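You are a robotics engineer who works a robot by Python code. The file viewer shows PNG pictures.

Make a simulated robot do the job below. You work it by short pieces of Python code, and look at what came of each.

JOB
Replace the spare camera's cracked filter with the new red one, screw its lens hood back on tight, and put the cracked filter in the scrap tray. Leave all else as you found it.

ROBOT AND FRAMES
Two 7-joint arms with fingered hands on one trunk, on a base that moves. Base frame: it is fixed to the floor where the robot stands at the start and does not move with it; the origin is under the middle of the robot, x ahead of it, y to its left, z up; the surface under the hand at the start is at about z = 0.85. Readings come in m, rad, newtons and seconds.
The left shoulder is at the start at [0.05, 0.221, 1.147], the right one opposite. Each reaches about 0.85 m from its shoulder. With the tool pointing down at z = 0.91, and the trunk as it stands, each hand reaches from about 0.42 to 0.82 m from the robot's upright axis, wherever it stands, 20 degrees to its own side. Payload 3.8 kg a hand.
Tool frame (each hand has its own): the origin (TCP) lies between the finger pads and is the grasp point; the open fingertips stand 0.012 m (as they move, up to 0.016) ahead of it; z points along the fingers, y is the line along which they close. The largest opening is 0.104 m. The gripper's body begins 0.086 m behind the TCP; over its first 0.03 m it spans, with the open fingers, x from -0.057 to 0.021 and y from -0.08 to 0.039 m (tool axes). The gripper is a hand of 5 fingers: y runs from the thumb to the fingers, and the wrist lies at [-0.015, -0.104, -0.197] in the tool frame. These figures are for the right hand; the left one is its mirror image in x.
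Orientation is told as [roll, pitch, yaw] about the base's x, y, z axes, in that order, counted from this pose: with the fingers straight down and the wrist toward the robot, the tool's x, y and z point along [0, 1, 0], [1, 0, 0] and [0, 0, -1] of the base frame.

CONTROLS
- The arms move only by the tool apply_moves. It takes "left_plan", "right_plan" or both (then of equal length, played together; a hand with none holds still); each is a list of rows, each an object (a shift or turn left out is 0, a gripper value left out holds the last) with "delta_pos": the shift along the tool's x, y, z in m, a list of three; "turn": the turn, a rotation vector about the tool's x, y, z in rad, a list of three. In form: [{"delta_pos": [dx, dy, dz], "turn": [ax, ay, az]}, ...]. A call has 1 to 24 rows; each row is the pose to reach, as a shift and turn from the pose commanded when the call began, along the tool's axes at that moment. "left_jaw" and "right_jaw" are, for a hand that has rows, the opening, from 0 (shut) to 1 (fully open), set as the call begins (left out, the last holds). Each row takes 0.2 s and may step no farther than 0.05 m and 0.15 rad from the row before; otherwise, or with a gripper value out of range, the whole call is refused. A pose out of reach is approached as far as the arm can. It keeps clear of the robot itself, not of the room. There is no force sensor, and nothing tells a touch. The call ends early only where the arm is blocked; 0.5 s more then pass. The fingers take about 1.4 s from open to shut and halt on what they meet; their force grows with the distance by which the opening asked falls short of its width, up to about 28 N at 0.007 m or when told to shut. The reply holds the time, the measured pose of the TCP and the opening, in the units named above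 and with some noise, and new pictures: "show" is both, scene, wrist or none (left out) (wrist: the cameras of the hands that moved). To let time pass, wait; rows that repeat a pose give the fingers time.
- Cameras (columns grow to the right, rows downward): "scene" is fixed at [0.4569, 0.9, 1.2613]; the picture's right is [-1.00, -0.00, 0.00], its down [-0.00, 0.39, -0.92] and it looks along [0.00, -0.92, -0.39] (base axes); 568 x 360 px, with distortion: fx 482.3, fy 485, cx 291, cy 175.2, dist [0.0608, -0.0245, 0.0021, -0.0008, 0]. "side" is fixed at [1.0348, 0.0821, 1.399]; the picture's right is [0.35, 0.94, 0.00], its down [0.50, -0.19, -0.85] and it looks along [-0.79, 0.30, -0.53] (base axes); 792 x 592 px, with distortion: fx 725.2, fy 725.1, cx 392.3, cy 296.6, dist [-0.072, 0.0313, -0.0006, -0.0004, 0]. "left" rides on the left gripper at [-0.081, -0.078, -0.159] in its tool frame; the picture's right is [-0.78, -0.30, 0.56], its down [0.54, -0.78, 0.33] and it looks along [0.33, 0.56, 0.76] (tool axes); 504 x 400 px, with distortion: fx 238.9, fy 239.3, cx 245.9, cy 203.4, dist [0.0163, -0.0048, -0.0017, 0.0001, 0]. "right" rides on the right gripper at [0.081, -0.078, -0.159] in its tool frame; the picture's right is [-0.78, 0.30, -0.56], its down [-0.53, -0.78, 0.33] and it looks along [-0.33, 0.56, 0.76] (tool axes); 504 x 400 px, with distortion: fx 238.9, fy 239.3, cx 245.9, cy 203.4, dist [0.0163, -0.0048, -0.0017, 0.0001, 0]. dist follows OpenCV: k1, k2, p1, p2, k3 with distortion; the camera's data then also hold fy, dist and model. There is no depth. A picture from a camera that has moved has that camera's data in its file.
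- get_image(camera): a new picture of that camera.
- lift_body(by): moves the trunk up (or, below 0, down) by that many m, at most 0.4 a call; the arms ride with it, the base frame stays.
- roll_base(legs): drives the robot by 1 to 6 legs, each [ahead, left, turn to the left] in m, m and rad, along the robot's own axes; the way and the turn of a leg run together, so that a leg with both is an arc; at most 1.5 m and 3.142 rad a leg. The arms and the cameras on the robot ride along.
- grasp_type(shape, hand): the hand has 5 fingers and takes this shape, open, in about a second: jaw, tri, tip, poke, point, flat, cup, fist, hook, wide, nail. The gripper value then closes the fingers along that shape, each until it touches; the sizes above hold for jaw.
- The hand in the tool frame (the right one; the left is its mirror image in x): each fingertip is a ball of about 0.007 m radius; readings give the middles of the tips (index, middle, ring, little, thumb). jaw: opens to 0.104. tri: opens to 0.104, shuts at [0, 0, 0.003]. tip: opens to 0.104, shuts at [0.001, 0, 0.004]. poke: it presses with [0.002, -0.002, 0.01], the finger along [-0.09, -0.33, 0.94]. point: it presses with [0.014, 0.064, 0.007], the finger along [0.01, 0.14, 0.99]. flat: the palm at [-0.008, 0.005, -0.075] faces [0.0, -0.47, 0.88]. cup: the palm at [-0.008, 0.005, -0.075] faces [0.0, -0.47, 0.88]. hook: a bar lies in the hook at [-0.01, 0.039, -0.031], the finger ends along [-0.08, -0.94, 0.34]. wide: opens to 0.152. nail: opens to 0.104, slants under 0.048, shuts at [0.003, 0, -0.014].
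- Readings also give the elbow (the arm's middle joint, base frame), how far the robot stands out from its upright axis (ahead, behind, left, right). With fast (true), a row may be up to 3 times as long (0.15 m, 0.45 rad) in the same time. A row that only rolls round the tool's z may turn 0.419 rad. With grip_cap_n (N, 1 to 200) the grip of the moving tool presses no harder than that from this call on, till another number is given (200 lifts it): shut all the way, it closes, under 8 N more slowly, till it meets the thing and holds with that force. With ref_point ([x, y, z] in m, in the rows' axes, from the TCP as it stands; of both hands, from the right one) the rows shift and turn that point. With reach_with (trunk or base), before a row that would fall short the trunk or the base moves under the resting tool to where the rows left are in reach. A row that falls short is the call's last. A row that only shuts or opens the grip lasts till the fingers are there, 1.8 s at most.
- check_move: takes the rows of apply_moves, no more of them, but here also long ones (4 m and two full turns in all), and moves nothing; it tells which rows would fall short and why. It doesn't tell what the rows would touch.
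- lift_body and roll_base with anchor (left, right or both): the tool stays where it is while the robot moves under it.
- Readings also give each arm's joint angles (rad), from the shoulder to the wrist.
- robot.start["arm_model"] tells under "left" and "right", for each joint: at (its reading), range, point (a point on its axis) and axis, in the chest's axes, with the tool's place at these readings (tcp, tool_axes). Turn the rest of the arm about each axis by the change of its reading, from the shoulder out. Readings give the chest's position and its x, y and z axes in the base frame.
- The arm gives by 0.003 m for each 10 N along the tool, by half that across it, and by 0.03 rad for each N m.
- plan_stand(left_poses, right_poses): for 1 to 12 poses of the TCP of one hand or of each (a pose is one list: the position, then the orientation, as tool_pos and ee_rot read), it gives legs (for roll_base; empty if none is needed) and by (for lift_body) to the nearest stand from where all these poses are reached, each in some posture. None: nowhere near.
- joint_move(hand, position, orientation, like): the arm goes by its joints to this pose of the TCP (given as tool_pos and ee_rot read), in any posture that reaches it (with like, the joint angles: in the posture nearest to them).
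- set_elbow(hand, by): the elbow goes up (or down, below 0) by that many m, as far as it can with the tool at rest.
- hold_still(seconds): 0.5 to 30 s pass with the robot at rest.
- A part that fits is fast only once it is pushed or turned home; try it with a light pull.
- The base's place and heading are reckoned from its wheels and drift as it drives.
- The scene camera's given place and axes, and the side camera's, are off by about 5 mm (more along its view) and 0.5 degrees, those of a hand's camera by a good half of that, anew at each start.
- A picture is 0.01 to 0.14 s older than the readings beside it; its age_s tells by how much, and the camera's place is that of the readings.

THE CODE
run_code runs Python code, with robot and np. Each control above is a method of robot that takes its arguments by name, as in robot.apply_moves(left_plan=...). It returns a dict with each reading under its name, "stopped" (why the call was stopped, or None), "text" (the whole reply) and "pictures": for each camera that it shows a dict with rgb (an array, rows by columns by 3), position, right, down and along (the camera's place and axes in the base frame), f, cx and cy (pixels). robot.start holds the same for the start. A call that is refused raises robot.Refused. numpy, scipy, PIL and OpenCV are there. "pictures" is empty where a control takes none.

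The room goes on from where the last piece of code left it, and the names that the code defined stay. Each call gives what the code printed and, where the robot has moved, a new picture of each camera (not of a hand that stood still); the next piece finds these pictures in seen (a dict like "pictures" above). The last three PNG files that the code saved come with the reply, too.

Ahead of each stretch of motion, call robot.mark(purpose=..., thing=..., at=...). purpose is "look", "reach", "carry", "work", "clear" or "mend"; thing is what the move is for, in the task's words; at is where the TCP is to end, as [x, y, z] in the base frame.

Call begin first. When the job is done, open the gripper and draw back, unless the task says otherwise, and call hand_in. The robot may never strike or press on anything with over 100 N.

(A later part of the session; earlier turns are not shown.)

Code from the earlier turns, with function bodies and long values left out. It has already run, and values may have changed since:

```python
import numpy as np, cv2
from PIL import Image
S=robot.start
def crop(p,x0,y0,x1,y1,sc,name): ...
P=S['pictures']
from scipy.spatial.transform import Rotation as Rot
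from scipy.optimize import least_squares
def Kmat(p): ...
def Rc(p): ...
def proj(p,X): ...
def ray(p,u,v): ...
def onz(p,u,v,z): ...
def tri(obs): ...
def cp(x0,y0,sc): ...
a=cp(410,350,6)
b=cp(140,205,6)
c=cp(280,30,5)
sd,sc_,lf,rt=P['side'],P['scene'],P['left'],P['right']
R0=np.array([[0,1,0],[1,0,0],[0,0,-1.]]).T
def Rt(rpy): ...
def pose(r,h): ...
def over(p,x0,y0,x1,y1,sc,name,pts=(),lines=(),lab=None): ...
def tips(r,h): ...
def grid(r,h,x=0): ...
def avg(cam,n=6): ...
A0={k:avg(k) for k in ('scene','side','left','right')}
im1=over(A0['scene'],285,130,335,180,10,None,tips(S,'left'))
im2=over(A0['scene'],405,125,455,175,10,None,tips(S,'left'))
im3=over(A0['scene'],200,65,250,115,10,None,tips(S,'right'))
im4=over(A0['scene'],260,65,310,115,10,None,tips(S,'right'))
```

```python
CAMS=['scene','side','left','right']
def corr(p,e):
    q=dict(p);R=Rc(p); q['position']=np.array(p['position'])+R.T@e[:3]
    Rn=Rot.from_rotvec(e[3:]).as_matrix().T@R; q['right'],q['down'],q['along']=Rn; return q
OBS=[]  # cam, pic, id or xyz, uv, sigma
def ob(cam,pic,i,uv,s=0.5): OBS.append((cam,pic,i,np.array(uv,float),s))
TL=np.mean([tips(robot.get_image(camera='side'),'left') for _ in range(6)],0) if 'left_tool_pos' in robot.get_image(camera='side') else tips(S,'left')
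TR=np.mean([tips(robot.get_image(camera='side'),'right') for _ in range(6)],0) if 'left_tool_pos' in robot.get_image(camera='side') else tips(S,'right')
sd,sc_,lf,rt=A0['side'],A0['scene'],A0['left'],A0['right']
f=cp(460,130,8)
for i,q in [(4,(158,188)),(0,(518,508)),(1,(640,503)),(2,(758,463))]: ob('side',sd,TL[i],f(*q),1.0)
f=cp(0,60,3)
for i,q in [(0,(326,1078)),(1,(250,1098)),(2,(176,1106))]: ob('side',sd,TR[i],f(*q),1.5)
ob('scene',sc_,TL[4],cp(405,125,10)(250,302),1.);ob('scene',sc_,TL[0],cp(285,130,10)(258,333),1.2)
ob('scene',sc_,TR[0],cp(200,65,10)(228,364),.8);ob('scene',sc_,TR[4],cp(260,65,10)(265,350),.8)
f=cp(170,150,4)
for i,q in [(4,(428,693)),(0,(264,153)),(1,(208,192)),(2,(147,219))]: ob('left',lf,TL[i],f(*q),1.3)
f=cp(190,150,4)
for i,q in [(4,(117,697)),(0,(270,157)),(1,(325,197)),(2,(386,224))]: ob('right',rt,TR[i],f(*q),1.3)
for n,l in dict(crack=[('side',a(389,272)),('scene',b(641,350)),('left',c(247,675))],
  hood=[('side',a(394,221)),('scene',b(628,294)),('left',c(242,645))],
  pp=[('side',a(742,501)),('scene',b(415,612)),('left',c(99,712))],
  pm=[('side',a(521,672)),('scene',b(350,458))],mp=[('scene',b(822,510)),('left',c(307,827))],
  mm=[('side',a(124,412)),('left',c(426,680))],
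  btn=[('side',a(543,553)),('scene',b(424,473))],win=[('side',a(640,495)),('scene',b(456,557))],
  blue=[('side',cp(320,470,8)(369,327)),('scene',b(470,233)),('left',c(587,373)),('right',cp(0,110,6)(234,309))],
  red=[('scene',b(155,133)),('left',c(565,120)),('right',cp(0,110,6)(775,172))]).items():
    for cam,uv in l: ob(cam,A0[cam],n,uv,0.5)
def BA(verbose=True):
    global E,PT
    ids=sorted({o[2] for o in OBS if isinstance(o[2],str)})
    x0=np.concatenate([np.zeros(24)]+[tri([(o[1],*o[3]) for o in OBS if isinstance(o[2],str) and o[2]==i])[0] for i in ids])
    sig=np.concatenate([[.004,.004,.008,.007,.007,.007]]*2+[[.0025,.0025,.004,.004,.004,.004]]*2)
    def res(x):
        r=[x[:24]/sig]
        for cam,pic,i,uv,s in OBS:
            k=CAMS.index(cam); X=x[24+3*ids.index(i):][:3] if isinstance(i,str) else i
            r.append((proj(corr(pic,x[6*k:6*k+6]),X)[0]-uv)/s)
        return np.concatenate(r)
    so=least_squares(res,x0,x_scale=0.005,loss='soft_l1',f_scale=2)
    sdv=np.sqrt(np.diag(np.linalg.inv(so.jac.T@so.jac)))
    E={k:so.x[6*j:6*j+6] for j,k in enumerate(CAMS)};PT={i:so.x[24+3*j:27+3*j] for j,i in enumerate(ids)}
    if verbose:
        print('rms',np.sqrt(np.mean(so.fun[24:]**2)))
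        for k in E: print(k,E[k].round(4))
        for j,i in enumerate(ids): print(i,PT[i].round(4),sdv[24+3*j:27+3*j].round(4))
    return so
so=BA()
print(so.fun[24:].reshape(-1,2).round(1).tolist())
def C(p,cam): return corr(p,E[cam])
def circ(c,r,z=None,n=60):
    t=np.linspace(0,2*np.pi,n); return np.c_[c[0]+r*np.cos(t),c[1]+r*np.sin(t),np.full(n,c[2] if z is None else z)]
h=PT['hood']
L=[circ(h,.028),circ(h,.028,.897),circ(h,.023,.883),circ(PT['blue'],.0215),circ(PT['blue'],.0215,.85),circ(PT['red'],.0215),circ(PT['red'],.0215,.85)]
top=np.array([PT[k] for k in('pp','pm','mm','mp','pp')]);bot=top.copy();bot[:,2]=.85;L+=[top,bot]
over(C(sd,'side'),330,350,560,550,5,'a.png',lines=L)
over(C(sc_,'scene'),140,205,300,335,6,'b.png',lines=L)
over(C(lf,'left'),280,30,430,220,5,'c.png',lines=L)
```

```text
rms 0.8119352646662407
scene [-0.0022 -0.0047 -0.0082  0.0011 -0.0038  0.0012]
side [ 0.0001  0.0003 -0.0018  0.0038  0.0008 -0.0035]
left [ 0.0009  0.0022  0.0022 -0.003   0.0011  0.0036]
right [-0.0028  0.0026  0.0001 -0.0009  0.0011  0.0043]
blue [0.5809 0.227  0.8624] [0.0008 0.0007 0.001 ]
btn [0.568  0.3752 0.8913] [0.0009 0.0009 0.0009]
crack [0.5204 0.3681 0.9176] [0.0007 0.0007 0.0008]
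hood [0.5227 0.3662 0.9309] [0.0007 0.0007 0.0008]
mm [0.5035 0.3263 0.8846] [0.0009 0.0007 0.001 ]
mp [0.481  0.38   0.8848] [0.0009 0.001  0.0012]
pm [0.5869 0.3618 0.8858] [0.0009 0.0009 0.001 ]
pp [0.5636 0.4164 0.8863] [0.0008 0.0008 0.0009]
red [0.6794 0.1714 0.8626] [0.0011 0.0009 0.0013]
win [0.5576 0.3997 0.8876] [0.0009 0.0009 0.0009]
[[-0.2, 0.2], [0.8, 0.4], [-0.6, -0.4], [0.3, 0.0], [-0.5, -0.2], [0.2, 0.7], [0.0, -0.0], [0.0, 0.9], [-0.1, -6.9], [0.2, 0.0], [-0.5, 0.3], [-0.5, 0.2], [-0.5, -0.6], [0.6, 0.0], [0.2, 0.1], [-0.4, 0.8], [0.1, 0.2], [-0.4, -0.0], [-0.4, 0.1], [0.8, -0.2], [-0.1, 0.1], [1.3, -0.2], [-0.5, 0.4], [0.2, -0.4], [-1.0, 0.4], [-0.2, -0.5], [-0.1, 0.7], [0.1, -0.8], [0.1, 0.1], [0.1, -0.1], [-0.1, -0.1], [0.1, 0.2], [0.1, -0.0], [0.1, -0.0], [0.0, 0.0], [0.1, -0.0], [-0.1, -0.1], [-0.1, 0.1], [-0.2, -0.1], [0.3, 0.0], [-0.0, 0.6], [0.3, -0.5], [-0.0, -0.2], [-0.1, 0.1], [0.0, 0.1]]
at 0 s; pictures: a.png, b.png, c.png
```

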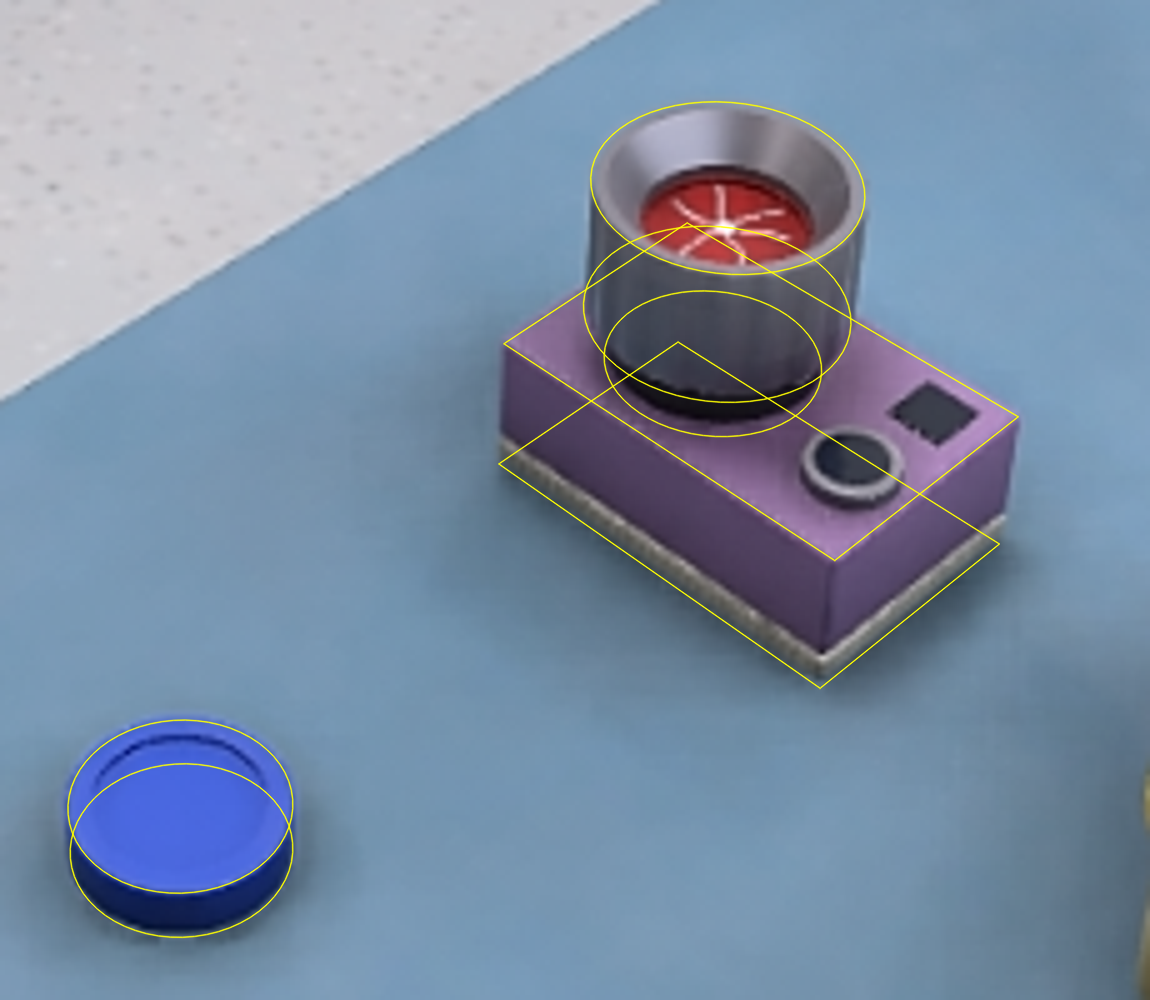

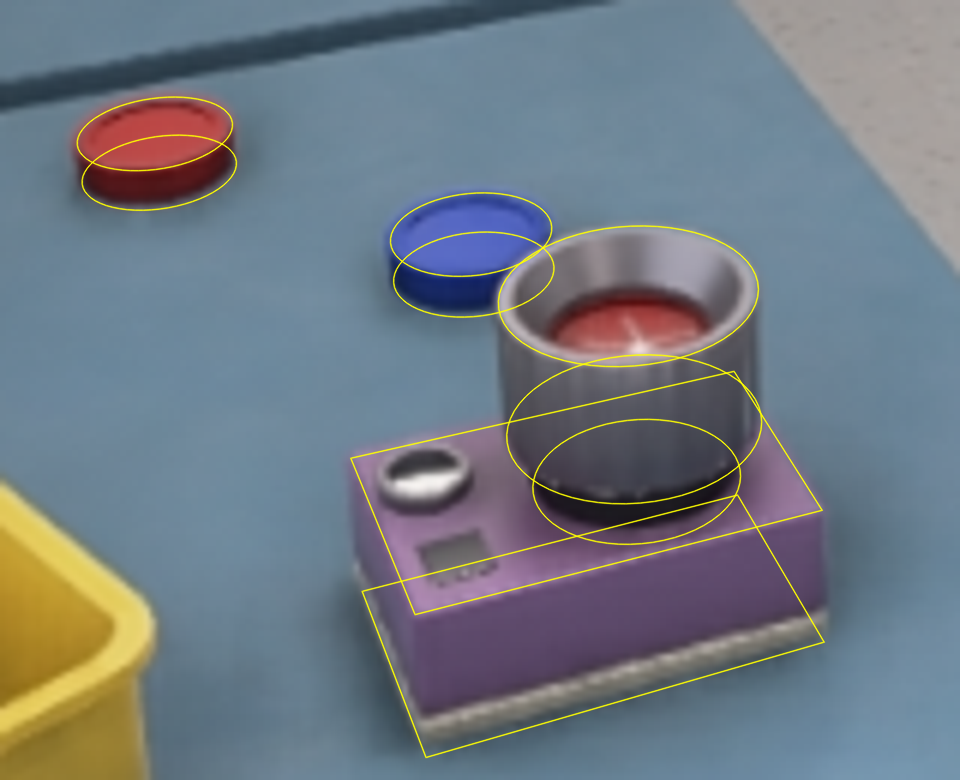

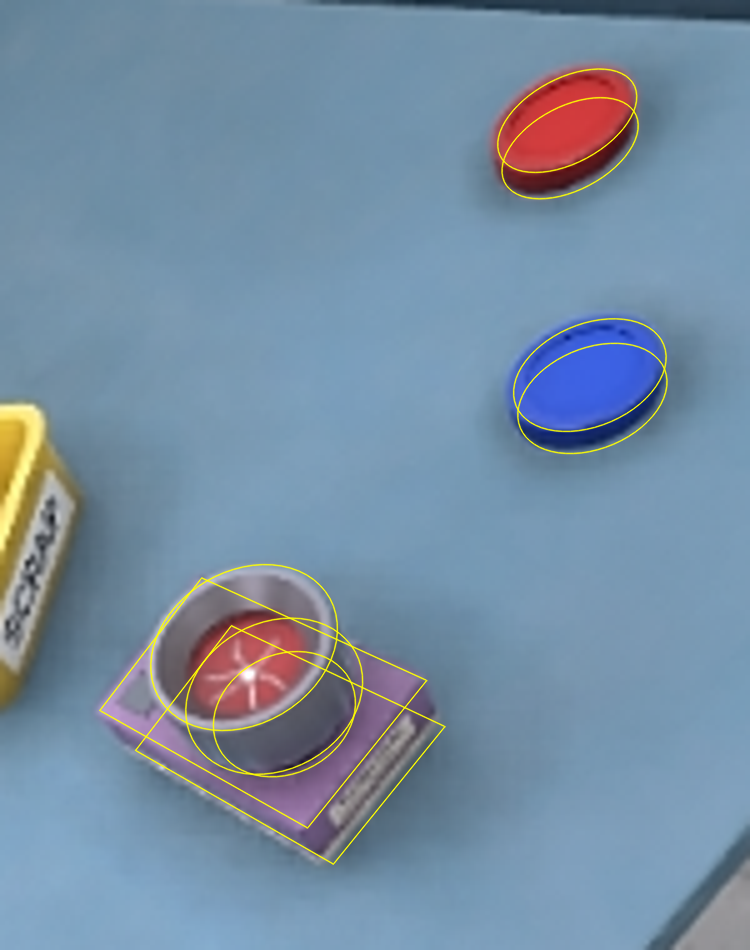

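```python
AM=S['arm_model']
def chest(r): return np.array(r['chest position']),np.array(r['chest axes']).T
def FK(h,q,ch):
    m=AM[h];R=np.eye(3);t=np.zeros(3);pts=[]
    for i in range(7):
        ax=np.array(m['axis'][i]);ax=ax/np.linalg.norm(ax);p=np.array(m['point'][i]);pts.append(R@p+t)
        Ri=Rot.from_rotvec(ax*(q[i]-m['at'][i])).as_matrix()
        t=t+R@(p-Ri@p);R=R@Ri
    cp_,cR=ch
    return cp_+cR@(R@np.array(m['tcp'])+t),cR@R@np.array(m['tool_axes']).T,cp_+np.array(pts)@cR.T
for h in('left','right'):
    p,R,pts=FK(h,S[h+'_joint angles'],chest(S));print(p.round(4),R.round(3),pts.round(3),S[h+'_elbow'])
def rows_to(r0,targets):
    p0,Rr=r0
    return [dict(delta_pos=(Rr.T@(np.array(p)-p0)).tolist(),turn=Rot.from_matrix(Rr.T@R).as_rotvec().tolist()) for p,R in targets]
def Ry(yaw): return Rt([0,0,np.radians(yaw)])
H=np.array([.5227,.3662,.918])
for seq in ([0,-30,-60,-90,-110,-130,-150,-170],[0,20,40,60,80,100,120,140]):
    r=robot.check_move(left_plan=rows_to(pose(S,'left'),[(H,Ry(y)) for y in seq]));print(r['text'])
```

```text
[0.3811 0.4589 1.1011] [[-0.     1.    -0.001]
 [ 1.     0.     0.   ]
 [ 0.    -0.001 -1.   ]] [[0.049 0.153 1.147]
 [0.049 0.222 1.147]
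 [0.049 0.301 1.11 ]
 [0.069 0.496 1.044]
 [0.142 0.508 1.124]
 [0.277 0.474 1.298]
 [0.31  0.474 1.255]] [0.0722, 0.4974, 1.0432]
[0.5312 0.0217 1.0494] [[-0.001  1.    -0.   ]
 [ 1.     0.001 -0.   ]
 [-0.    -0.    -1.   ]] [[ 0.049 -0.151  1.147]
 [ 0.049 -0.22   1.147]
 [ 0.132 -0.249  1.142]
 [ 0.334 -0.291  1.139]
 [ 0.384 -0.199  1.173]
 [ 0.427  0.007  1.247]
 [ 0.46   0.007  1.203]] [0.3369, -0.2908, 1.1402]
every row is in reach
left fingertips at the last pose, as now bent (base frame): [[0.463, 0.362, 0.915], [0.465, 0.345, 0.914], [0.467, 0.328, 0.918], [0.472, 0.314, 0.937], [0.579, 0.377, 0.916]]
every row is in reach
left fingertips at the last pose, as now bent (base frame): [[0.48, 0.408, 0.915], [0.469, 0.396, 0.914], [0.457, 0.384, 0.918], [0.45, 0.37, 0.937], [0.566, 0.328, 0.916]]
at 0 s; pictures: scene, side
```

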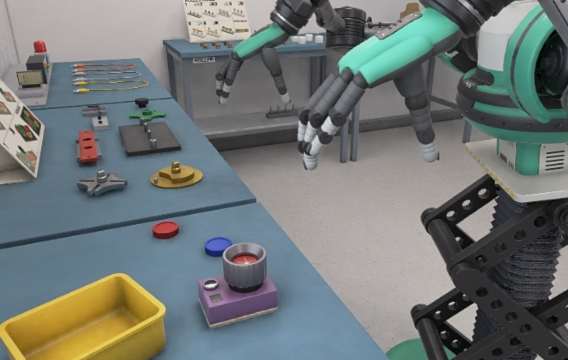

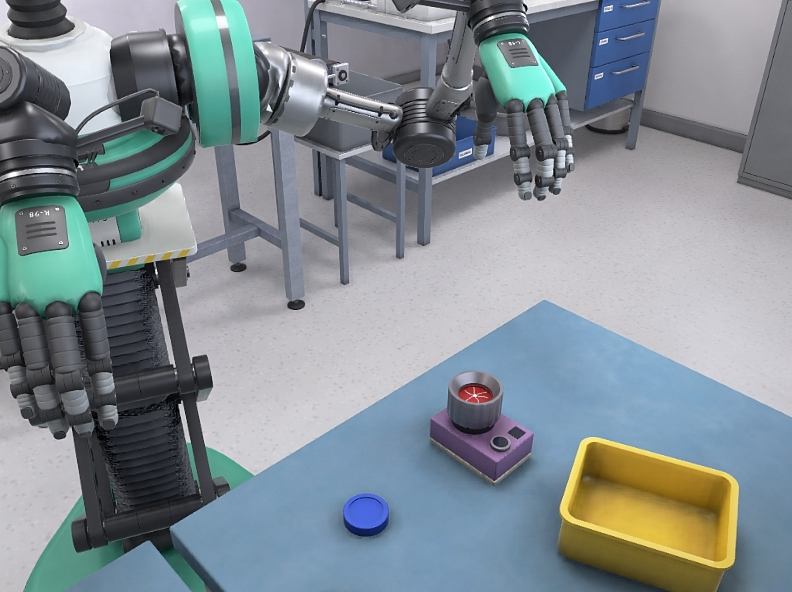

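```python
sdc=C(sd,'side')
for q in [(296,304),(238,268),(345,282),(401,257),(424,244),(631,148),(256,478),(25,590)]: print(q,onz(sdc,*q,0).round(2))
ang=np.degrees(np.arctan2(*((PT['pp']+PT['pm']-PT['mp']-PT['mm'])[[1,0]])));print(ang)
U=np.array([np.cos(np.radians(ang)),np.sin(np.radians(ang)),0]);V=np.array([-U[1],U[0],0]);Z=np.array([0,0,1.])
for k in PT: print(k,np.round([(PT[k]-PT['hood'])@U,(PT[k]-PT['hood'])@V,PT[k][2]],4))
def rpy(R): return Rot.from_matrix(R@R0.T).as_euler('xyz')
Rh=Rot.from_rotvec(U*np.radians(-50)).as_matrix()@Ry(ang)
print(Rh.round(2))
Ph=PT['hood']+U*.012+V*.015;Ph[2]=.874
print(robot.plan_stand(left_poses=[list(Ph)+list(rpy(Rh))],right_poses=[list(H)+list(rpy(Ry(ang+y))) for y in (20,90,160)]+[[.698,.46,.88]+list(rpy(Ry(ang+30))),[.679,.171,.86]+list(rpy(Ry(ang+30)))]))
```

```text
(296, 304) [-1.15  0.53  0.  ]
(238, 268) [-1.48  0.38  0.  ]
(345, 282) [-1.23  0.75  0.  ]
(401, 257) [-1.34  1.02  0.  ]
(424, 244) [-1.42  1.15  0.  ]
(631, 148) [-2.08  2.67  0.  ]
(256, 478) [-0.35  0.23  0.  ]
(25, 590) [-0.19 -0.34  0.  ]
23.429030126761056
blue [-0.002  -0.1509  0.8624]
btn [ 0.0451 -0.0098  0.8913]
crack [-0.0014  0.0027  0.9176]
hood [0.     0.     0.9309]
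mm [-0.0335 -0.029   0.8846]
mp [-0.0328  0.0292  0.8848]
pm [ 0.0571 -0.0296  0.8858]
pp [0.0575 0.0298 0.8863]
red [ 0.0663 -0.2411  0.8626]
win [0.0453 0.0168 0.8876]
[[-0.26  0.92  0.3 ]
 [ 0.59  0.4  -0.7 ]
 [-0.77 -0.   -0.64]]
{'stopped': None, 'text': 'legs: [[0.15, 0.3, 0.0], [0.0, 0.0, 0.262]]\nby: 0.0', 'legs': [[0.15, 0.3, 0.0], [0.0, 0.0, 0.262]], 'by': 0.0, 'pictures': {}}
at 0 s; pictures: scene, side
```

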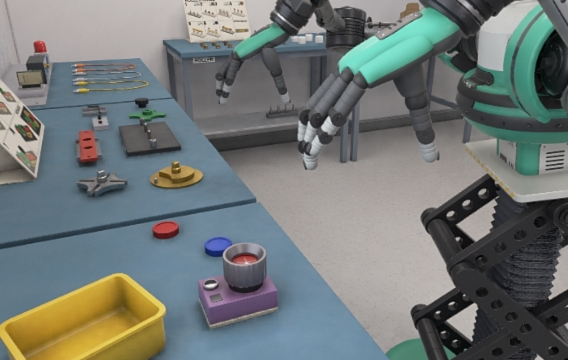

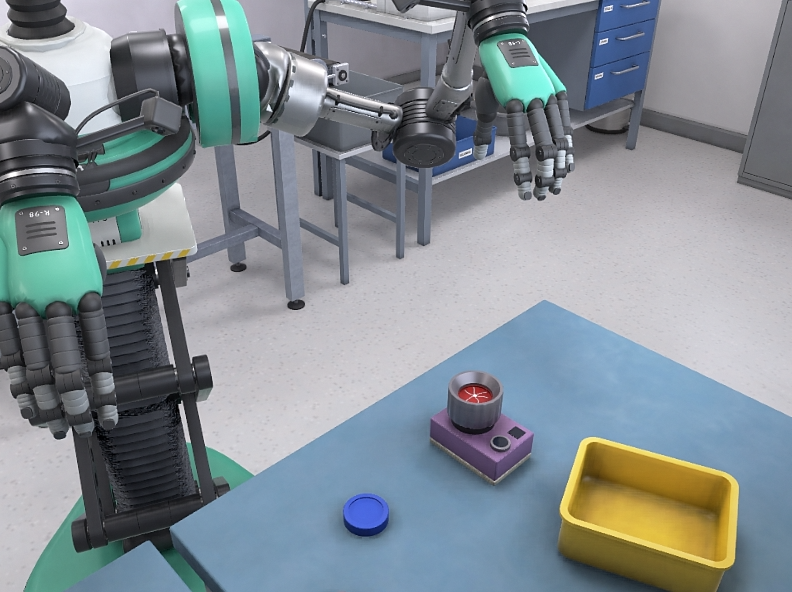

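```python
def RZ(d): return Rot.from_rotvec(Z*np.radians(d)).as_matrix()
def emul(stand,T):
    x,y,hd=stand;b0=S['robot x, y, heading'];M=RZ(np.degrees(b0[2])-hd)
    return [(M@(np.array(p)-[x,y,0])+[b0[0],b0[1],0],M@R) for p,R in T]
def stand_uv(u,v,hd): q=H+U*u+V*v; return (q[0],q[1],hd)
tray=np.array([.698,.46,.88]);red=np.array([.6794,.1714,.86])
up=lambda p,d:np.array(p)+Z*d
for u,v,hd in[(-.48,.01,23.4),(-.45,.01,23.4),(-.45,.05,23.4),(-.43,.03,23.4)]:
    st=stand_uv(u,v,hd);print('---',u,v,np.round(st,3))
    T=[(H,Ry(ang+y)) for y in (20,60,100,140,170)]+[(up(H,.06),Ry(ang+90)),(up(tray,.09),Ry(ang+40)),(tray,Ry(ang+40)),(up(tray,.09),Ry(ang+40)),(up(red,.06),Ry(ang+40)),(red,Ry(ang+40)),(up(H,.05),Ry(ang+40)),(H,Ry(ang+40))]
    print(robot.check_move(right_plan=rows_to(pose(S,'right'),emul(st,T)))['text'][:400])
    print(robot.check_move(left_plan=rows_to(pose(S,'left'),emul(st,[(Ph-Rh[:,2]*.08,Rh),(Ph,Rh)])))['text'][:400])
```

```text
--- -0.48 0.01 [ 0.078  0.185 23.4  ]
right hand would fall short: row 3, 4, 5, 6, 7, 8, 9, 10, 11, 12 (row 3: joint 7 at its end (1 is at the shoulder); short by 0.0 m and 0.681 rad; another posture of the arm reaches the last pose; with reach_with the robot looks for a place from which the rows are in reach)
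right fingertips at the last pose, as now bent (base frame): [[0.517, 0.032, 0.916], [0.529, 0.02, 0.915], [0.54, 0.007, 0.919
every row is in reach
left fingertips at the last pose, as now bent (base frame): [[0.545, -0.001, 0.877], [0.546, 0.009, 0.863], [0.547, 0.023, 0.852], [0.544, 0.048, 0.853], [0.428, 0.004, 0.873]]
--- -0.45 0.01 [ 0.106  0.196 23.4  ]
right hand would fall short: row 3, 4, 5, 6, 7, 10, 11, 12 (row 3: joint 7 at its end (1 is at the shoulder); short by 0.0 m and 0.628 rad; another posture of the arm reaches the last pose; with reach_with the robot looks for a place from which the rows are in reach)
right fingertips at the last pose, as now bent (base frame): [[0.487, 0.032, 0.916], [0.499, 0.019, 0.915], [0.51, 0.006, 0.919], [0
every row is in reach
left fingertips at the last pose, as now bent (base frame): [[0.515, -0.001, 0.877], [0.516, 0.009, 0.863], [0.517, 0.023, 0.852], [0.514, 0.048, 0.853], [0.398, 0.003, 0.873]]
--- -0.45 0.05 [ 0.09   0.233 23.4  ]
right hand would fall short: row 3, 4, 5, 6, 7, 9, 10, 11, 12 (row 3: joint 7 at its end (1 is at the shoulder); short by 0.0 m and 0.698 rad; another posture of the arm reaches the last pose; with reach_with the robot looks for a place from which the rows are in reach)
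right fingertips at the last pose, as now bent (base frame): [[0.487, -0.008, 0.916], [0.499, -0.021, 0.915], [0.51, -0.034, 0.91
every row is in reach
left fingertips at the last pose, as now bent (base frame): [[0.515, -0.041, 0.877], [0.516, -0.031, 0.863], [0.517, -0.017, 0.852], [0.514, 0.008, 0.853], [0.398, -0.037, 0.873]]
--- -0.43 0.03 [ 0.116  0.223 23.4  ]
right hand would fall short: row 3, 4, 5, 6, 7, 10, 11, 12 (row 3: joint 7 at its end (1 is at the shoulder); short by 0.0 m and 0.628 rad; another posture of the arm reaches the last pose; with reach_with the robot looks for a place from which the rows are in reach)
right fingertips at the last pose, as now bent (base frame): [[0.467, 0.012, 0.916], [0.479, -0.001, 0.915], [0.49, -0.014, 0.919], 
every row is in reach
left fingertips at the last pose, as now bent (base frame): [[0.495, -0.021, 0.877], [0.496, -0.011, 0.863], [0.497, 0.003, 0.852], [0.494, 0.028, 0.853], [0.378, -0.017, 0.873]]
at 0 s; pictures: scene, side
```

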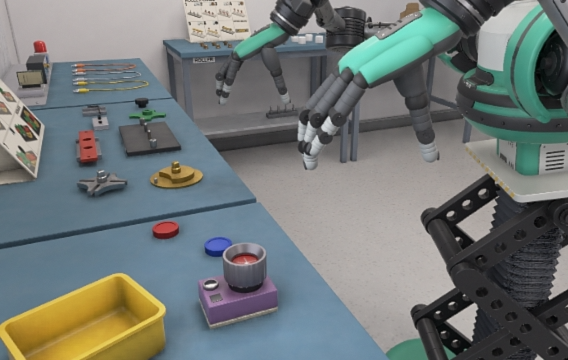

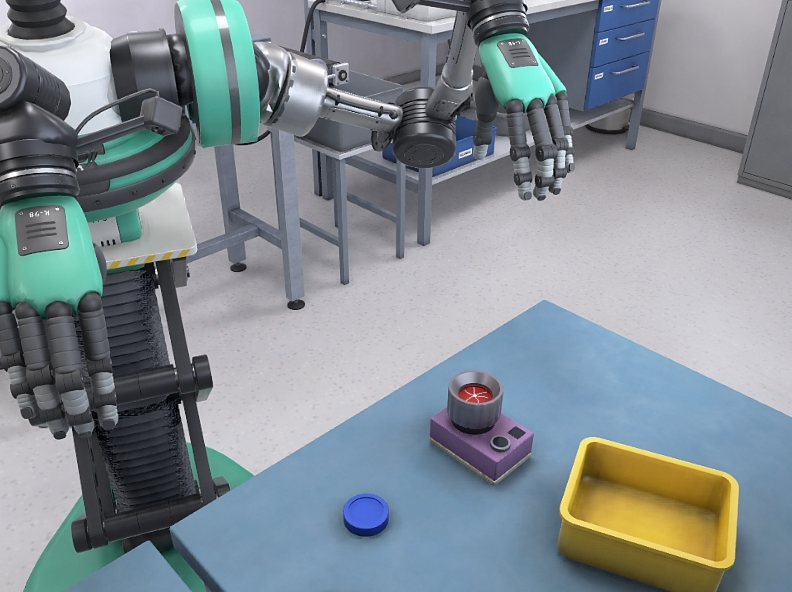

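```python
def hold_pose(th=52,roll=0,u=.012,v=-.015,z=.874,h=H):
    R=Rot.from_rotvec(V*np.radians(-roll)).as_matrix()@Rot.from_rotvec(U*np.radians(th)).as_matrix()@Ry(ang)
    p=h+U*u+V*v;p[2]=z;return p,R
Ph,Rh=hold_pose();print(Rh.round(2))
park=H+V*.15+U*.0;park[2]=.876
for u,v,hd in[(-.47,-.10,23.4),(-.45,-.10,23.4),(-.47,-.10,12),(-.50,-.10,0)]:
    st=stand_uv(u,v,hd);print('---',u,v,np.round(st,3))
    TLs=[(up(H,.06),Ry(ang-165))]+[(H,Ry(ang+y)) for y in (-165,-120,-70,-25)]+[(up(H,.06),Ry(ang-40)),(up(tray,.09),Ry(ang-60)),(tray,Ry(ang-60)),(up(tray,.09),Ry(ang-60)),(up(red,.12),Ry(ang-115)),(red,Ry(ang-115)),(up(red,.12),Ry(ang-115)),(up(H,.05),Ry(ang-90)),(H,Ry(ang-90))]
    TRs=[(Ph-Rh[:,2]*.08,Rh)]+[(Ph,Rh)]*(len(TLs)-1)
    print(robot.check_move(left_plan=rows_to(pose(S,'left'),emul(st,TLs)))['text'][:300])
    print(robot.check_move(right_plan=rows_to(pose(S,'right'),emul(st,TRs)))['text'][:300])
    print('both',robot.check_move(left_plan=rows_to(pose(S,'left'),emul(st,TLs)),right_plan=rows_to(pose(S,'right'),emul(st,TRs)))['text'][:400])
```

```text
[[-0.24  0.92 -0.31]
 [ 0.56  0.4   0.72]
 [ 0.79  0.   -0.62]]
--- -0.47 -0.1 [ 0.131  0.088 23.4  ]
left hand would fall short: row 10, 11, 12, 13, 14 (row 10: the arm would meet the other arm; short by 0.115 m and 0.384 rad; another posture of the arm reaches the last pose; with reach_with the robot looks for a place from which the rows are in reach)
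left fingertips at the last pose, as now bent 
every row is in reach
right fingertips at the last pose, as now bent (base frame): [[0.536, 0.091, 0.878], [0.537, 0.081, 0.864], [0.537, 0.068, 0.853], [0.535, 0.044, 0.853], [0.419, 0.086, 0.874]]
both every row is in reach
left fingertips at the last pose, as now bent (base frame): [[0.459, 0.042, 0.915], [0.476, 0.041, 0.914], [0.493, 0.04, 0.918], [0.508, 0.043, 0.937], [0.464, 0.159, 0.916]]
right fingertips at the last pose, as now bent (base frame): [[0.536, 0.091, 0.878], [0.537, 0.081, 0.864], [0.537, 0.068, 0.853], [0.535, 0.044, 0.853], [0.419, 0.086, 0.874]]
--- -0.45 -0.1 [ 0.15   0.096 23.4  ]
left hand would fall short: row 10, 11, 12, 13 (row 10: the arm would meet the other arm; short by 0.138 m and 0.471 rad; another posture of the arm reaches the last pose; with reach_with the robot looks for a place from which the rows are in reach)
left fingertips at the last pose, as now bent (bas
every row is in reach
right fingertips at the last pose, as now bent (base frame): [[0.516, 0.091, 0.878], [0.517, 0.081, 0.864], [0.517, 0.068, 0.853], [0.515, 0.043, 0.853], [0.399, 0.086, 0.874]]
both every row is in reach
left fingertips at the last pose, as now bent (base frame): [[0.439, 0.042, 0.915], [0.456, 0.041, 0.914], [0.473, 0.04, 0.918], [0.488, 0.043, 0.937], [0.444, 0.159, 0.916]]
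right fingertips at the last pose, as now bent (base frame): [[0.516, 0.091, 0.878], [0.517, 0.081, 0.864], [0.517, 0.068, 0.853], [0.515, 0.043, 0.853], [0.399, 0.086, 0.874]]
--- -0.47 -0.1 [ 0.131  0.088 12.   ]
left hand would fall short: row 10, 11, 12 (row 10: the arm would meet the other arm; short by 0.021 m and 0.07 rad; another posture of the arm reaches the last pose; with reach_with the robot looks for a place from which the rows are in reach)
left fingertips at the last pose, as now bent (base fra
every row is in reach
right fingertips at the last pose, as now bent (base frame): [[0.507, 0.196, 0.878], [0.51, 0.187, 0.864], [0.513, 0.173, 0.853], [0.516, 0.149, 0.853], [0.393, 0.168, 0.874]]
both every row is in reach
left fingertips at the last pose, as now bent (base frame): [[0.441, 0.133, 0.915], [0.458, 0.135, 0.914], [0.475, 0.138, 0.918], [0.489, 0.144, 0.937], [0.423, 0.249, 0.916]]
right fingertips at the last pose, as now bent (base frame): [[0.507, 0.196, 0.878], [0.51, 0.187, 0.864], [0.513, 0.173, 0.853], [0.516, 0.149, 0.853], [0.393, 0.168, 0.874]]
--- -0.5 -0.1 [0.104 0.076 0.   ]
every row is in reach
left fingertips at the last pose, as now bent (base frame): [[0.431, 0.235, 0.915], [0.447, 0.241, 0.914], [0.463, 0.247, 0.918], [0.475, 0.255, 0.937], [0.389, 0.344, 0.916]]
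every row is in reach
right fingertips at the last pose, as now bent (base frame): [[0.482, 0.31, 0.878], [0.487, 0.301, 0.864], [0.492, 0.289, 0.853], [0.5, 0.266, 0.853], [0.377, 0.259, 0.873]]
both every row is in reach
left fingertips at the last pose, as now bent (base frame): [[0.431, 0.235, 0.915], [0.447, 0.241, 0.914], [0.463, 0.247, 0.918], [0.475, 0.255, 0.937], [0.389, 0.344, 0.916]]
right fingertips at the last pose, as now bent (base frame): [[0.482, 0.31, 0.878], [0.487, 0.301, 0.864], [0.492, 0.289, 0.853], [0.5, 0.266, 0.853], [0.377, 0.259, 0.873]]
at 0 s; pictures: scene, side
```

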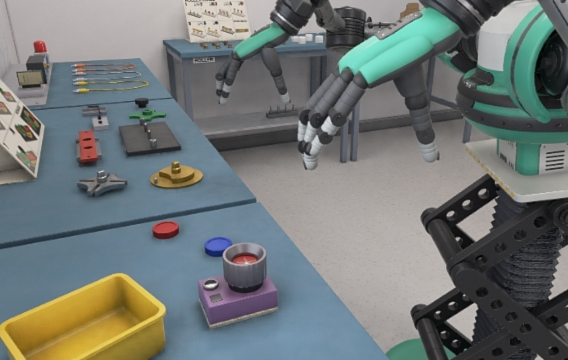

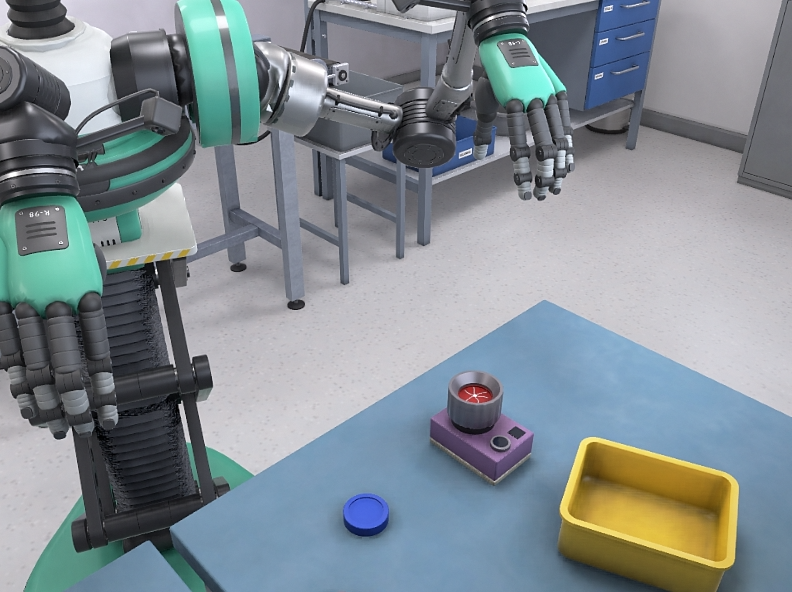

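```python
def chk(st,TLs,TRs,n=260): return robot.check_move(left_plan=rows_to(pose(S,'left'),emul(st,TLs)),right_plan=rows_to(pose(S,'right'),emul(st,TRs)))['text'].split('\nleft fingertips')[0][:n]
st=(.104,.076,0)
print('collide test',chk(st,[(up(H,.06),Ry(ang)),(H-V*.07-Z*.02,Ry(ang))],[(Ph,Rh)]*2))
for y in (-20,0,20,40,60): print(y,chk(st,[(up(H,.06),Ry(ang-60)),(H,Ry(ang-60)),(H,Ry(ang+y))],[(Ph,Rh)]*3))
for st in [(-.003,-.002,0),(.05,.04,0),(.104,.076,0),(.13,.076,0),(.13,.03,0)]:
  print(st)
  for y in (-60,-80,-100,-120,-140): print('  red',y,chk(st,[(up(H,.08),Ry(ang-60)),(up(H,.08),Ry(ang+y)),(up(red,.12),Ry(ang+y)),(red,Ry(ang+y))],[(Ph,Rh)]*4,170))
  for y in (-165,-185,-205): print('  hood',y,chk(st,[(up(H,.08),Ry(ang-60)),(H,Ry(ang-90)),(H,Ry(ang+y))],[(Ph,Rh)]*3,170))
```

```text
collide test every row is in reach
-20 every row is in reach
0 every row is in reach
20 every row is in reach
40 every row is in reach
60 every row is in reach
(-0.003, -0.002, 0)
  red -60 right hand would fall short: row 1, 2, 3, 4 (row 1: joint 2 at its end (1 is at the shoulder); short by 0.008 m and 0.017 rad; the last pose is in reach with the trunk mo
  red -80 right hand would fall short: row 1, 2, 3, 4 (row 1: joint 2 at its end (1 is at the shoulder); short by 0.008 m and 0.017 rad; the last pose is in reach with the trunk mo
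  red -100 left hand would fall short: row 4 (row 4: the arm is stretched; short by 0.01 m and 0.0 rad; the last pose is in reach with the trunk moved by -0.15 m; with reach_with th
  red -120 left hand would fall short: row 3, 4 (row 3: the arm is stretched; short by 0.061 m and 0.0 rad; the last pose is in reach with the trunk moved by -0.1 m; with reach_with
  red -140 left hand would fall short: row 3, 4 (row 3: joint 6 at its end (1 is at the shoulder); short by 0.129 m and 0.0 rad; the last pose is in reach with the trunk moved by -0
  hood -165 right hand would fall short: row 1, 2, 3 (row 1: joint 2 at its end (1 is at the shoulder); short by 0.008 m and 0.017 rad; the last pose is in reach with the trunk moved
  hood -185 right hand would fall short: row 1, 2, 3 (row 1: joint 2 at its end (1 is at the shoulder); short by 0.008 m and 0.017 rad; the last pose is in reach with the trunk moved
  hood -205 left hand would fall short: row 3 (row 3: joint 3, 7 at its end (1 is at the shoulder); short by 0.001 m and 0.227 rad; another posture of the arm reaches the last pose; 
(0.05, 0.04, 0)
  red -60 every row is in reach
  red -80 every row is in reach
  red -100 every row is in reach
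  red -120 every row is in reach
  red -140 left hand would fall short: row 3, 4 (row 3: the arm is stretched; short by 0.017 m and 0.0 rad; the last pose is in reach with the trunk moved by -0.15 m; with reach_wit
  hood -165 every row is in reach
  hood -185 every row is in reach
  hood -205 left hand would fall short: row 3 (row 3: joint 3, 7 at its end (1 is at the shoulder); short by 0.002 m and 0.611 rad; another posture of the arm reaches the last pose; 
(0.104, 0.076, 0)
  red -60 every row is in reach
  red -80 every row is in reach
  red -100 every row is in reach
  red -120 every row is in reach
  red -140 every row is in reach
  hood -165 every row is in reach
  hood -185 every row is in reach
  hood -205 left hand would fall short: row 3 (row 3: joint 3, 7 at its end (1 is at the shoulder); short by 0.002 m and 0.942 rad; another posture of the arm reaches the last pose; 
(0.13, 0.076, 0)
  red -60 every row is in reach
  red -80 every row is in reach
  red -100 every row is in reach
  red -120 every row is in reach
  red -140 every row is in reach
  hood -165 every row is in reach
  hood -185 every row is in reach
  hood -205 left hand would fall short: row 3 (row 3: joint 4 at its end (1 is at the shoulder); short by 0.002 m and 3.107 rad; another posture of the arm reaches the last pose; wit
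(0.13, 0.03, 0)
  red -60 every row is in reach
  red -80 every row is in reach
  red -100 every row is in reach
  red -120 every row is in reach
  red -140 every row is in reach
  hood -165 every row is in reach
  hood -185 every row is in reach
  hood -205 left hand would fall short: row 3 (row 3: joint 2, 7 at its end (1 is at the shoulder); short by 0.001 m and 0.733 rad; another posture of the arm reaches the last pose;
at 0 s; pictures: scene, side
```

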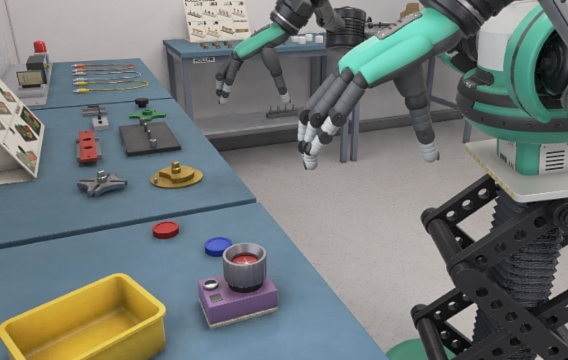

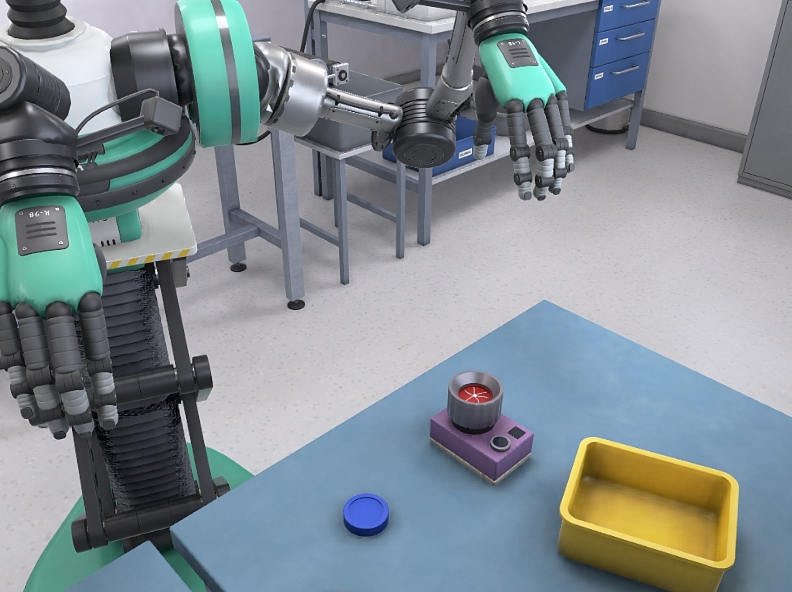

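```python
robot.mark(purpose="reach",thing="spare camera",at=[0.64,0.09,1.048])
r=robot.roll_base(legs=[[0.11,0.07,0.0]]);print(r['text'])
r=robot.grasp_type(shape='tri',hand='left');print(r['left_fingertips'],r['left_grip_width'])
```

```text
t: 1.9
left_tool_pos: [0.4932, 0.5293, 1.0984]
left_ee_rot: [-0.002, 0.001, 0.001]
left_grip_width: 0.1039
left_shape: jaw
left_fingertips: [[-0.0063, 0.0586, 0.0023], [0.0105, 0.0582, 0.0033], [0.0276, 0.0601, -0.0001], [0.0426, 0.0569, -0.0199], [-0.0003, -0.0591, 0.0012]]
left_joint angles: [0.138, 1.134, 0.822, 2.061, 1.318, -1.836, 0.159]
left_elbow: [0.1806, 0.5648, 1.0462]
right_tool_pos: [0.6449, 0.0931, 1.0475]
right_ee_rot: [-0.001, 0.002, 0.0]
right_grip_width: 0.1037
right_shape: jaw
right_fingertips: [[0.0061, 0.0575, 0.0025], [-0.0114, 0.0586, 0.0041], [-0.0277, 0.0594, 0.0], [-0.0423, 0.0573, -0.0186], [-0.0001, -0.0595, 0.0019]]
right_joint angles: [1.648, 0.335, -1.22, 1.712, -2.224, 1.717, -1.936]
right_elbow: [0.448, -0.2195, 1.1377]
trunk travel left (down, up): [-0.225, 0.231]
robot x, y, heading: [0.1107, 0.0718, -0.0]
stands out: [0.61, 0.381, 0.56, 0.358]
chest position: [0.1236, 0.0713, 1.1534]
chest axes: [[0.9898, 0.0007, -0.1421], [-0.0008, 1.0, -0.0008], [0.1421, 0.0009, 0.9898]]
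[[-0.0092, 0.0581, 0.0025], [0.0088, 0.0596, 0.0045], [0.0251, -0.0086, -0.049], [0.0372, -0.0084, -0.0559], [-0.0003, -0.0591, 0.0012]] 0.102
at 3 s; pictures: scene, right, left, side
```

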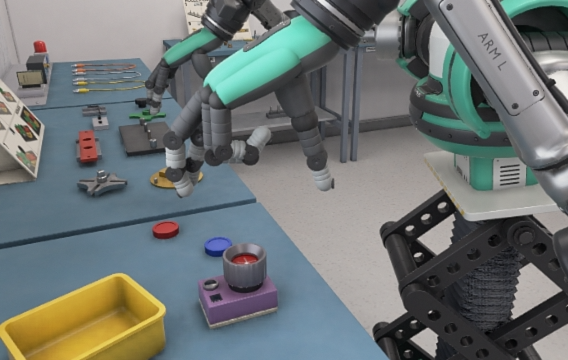

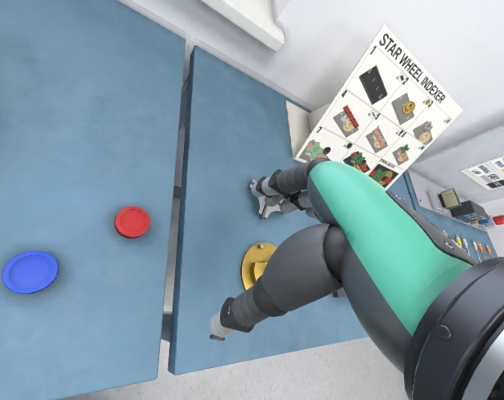

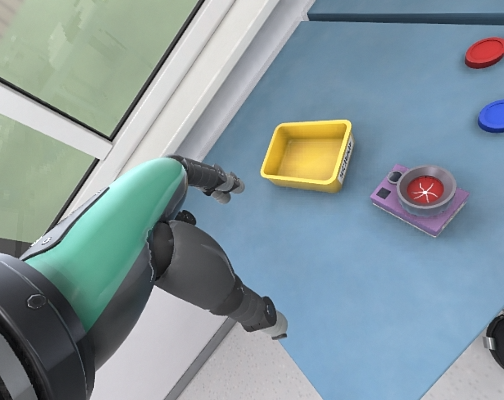

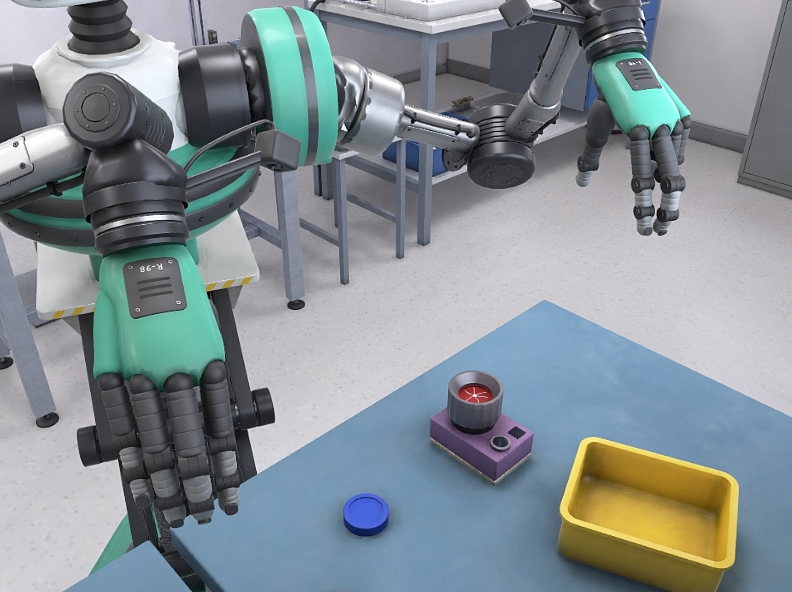

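```python
def now(n=6):
    rs=[robot.get_image(camera='side') for _ in range(n)]
    o=dict(rs[-1])
    for k in ('left_tool_pos','right_tool_pos','left_ee_rot','right_ee_rot'):
        if k in o: o[k]=np.mean([x[k] for x in rs],0)
    return o
N1=now();print(N1.keys())
A1={k:avg(k) for k in CAMS}
if 'left_tool_pos' not in N1: N1=r
over(C(A1['left'],'left'),360,30,504,250,5,'a.png',pts=[PT[k] for k in PT])
im1=over(C(A1['side'],'side'),110,450,260,540,7,None,tips(N1,'right'))
im2=over(C(A1['side'],'side'),560,155,710,245,7,None,tips(N1,'left'))
Image.fromarray(np.vstack([im1,im2])).save('b.png')
im1=over(C(A1['scene'],'scene'),150,80,350,210,6,None,tips(N1,'left'),grid(N1,'left',0.035))
im2=over(C(A1['right'],'right'),0,195,200,305,6,None,[PT['red'],PT['blue']])
Image.fromarray(np.vstack([im1,im2])).save('c.png')
```

```text
dict_keys(['stopped', 'text', 'taken', 'pictures'])
at 3 s; pictures: a.png, b.png, c.png
```

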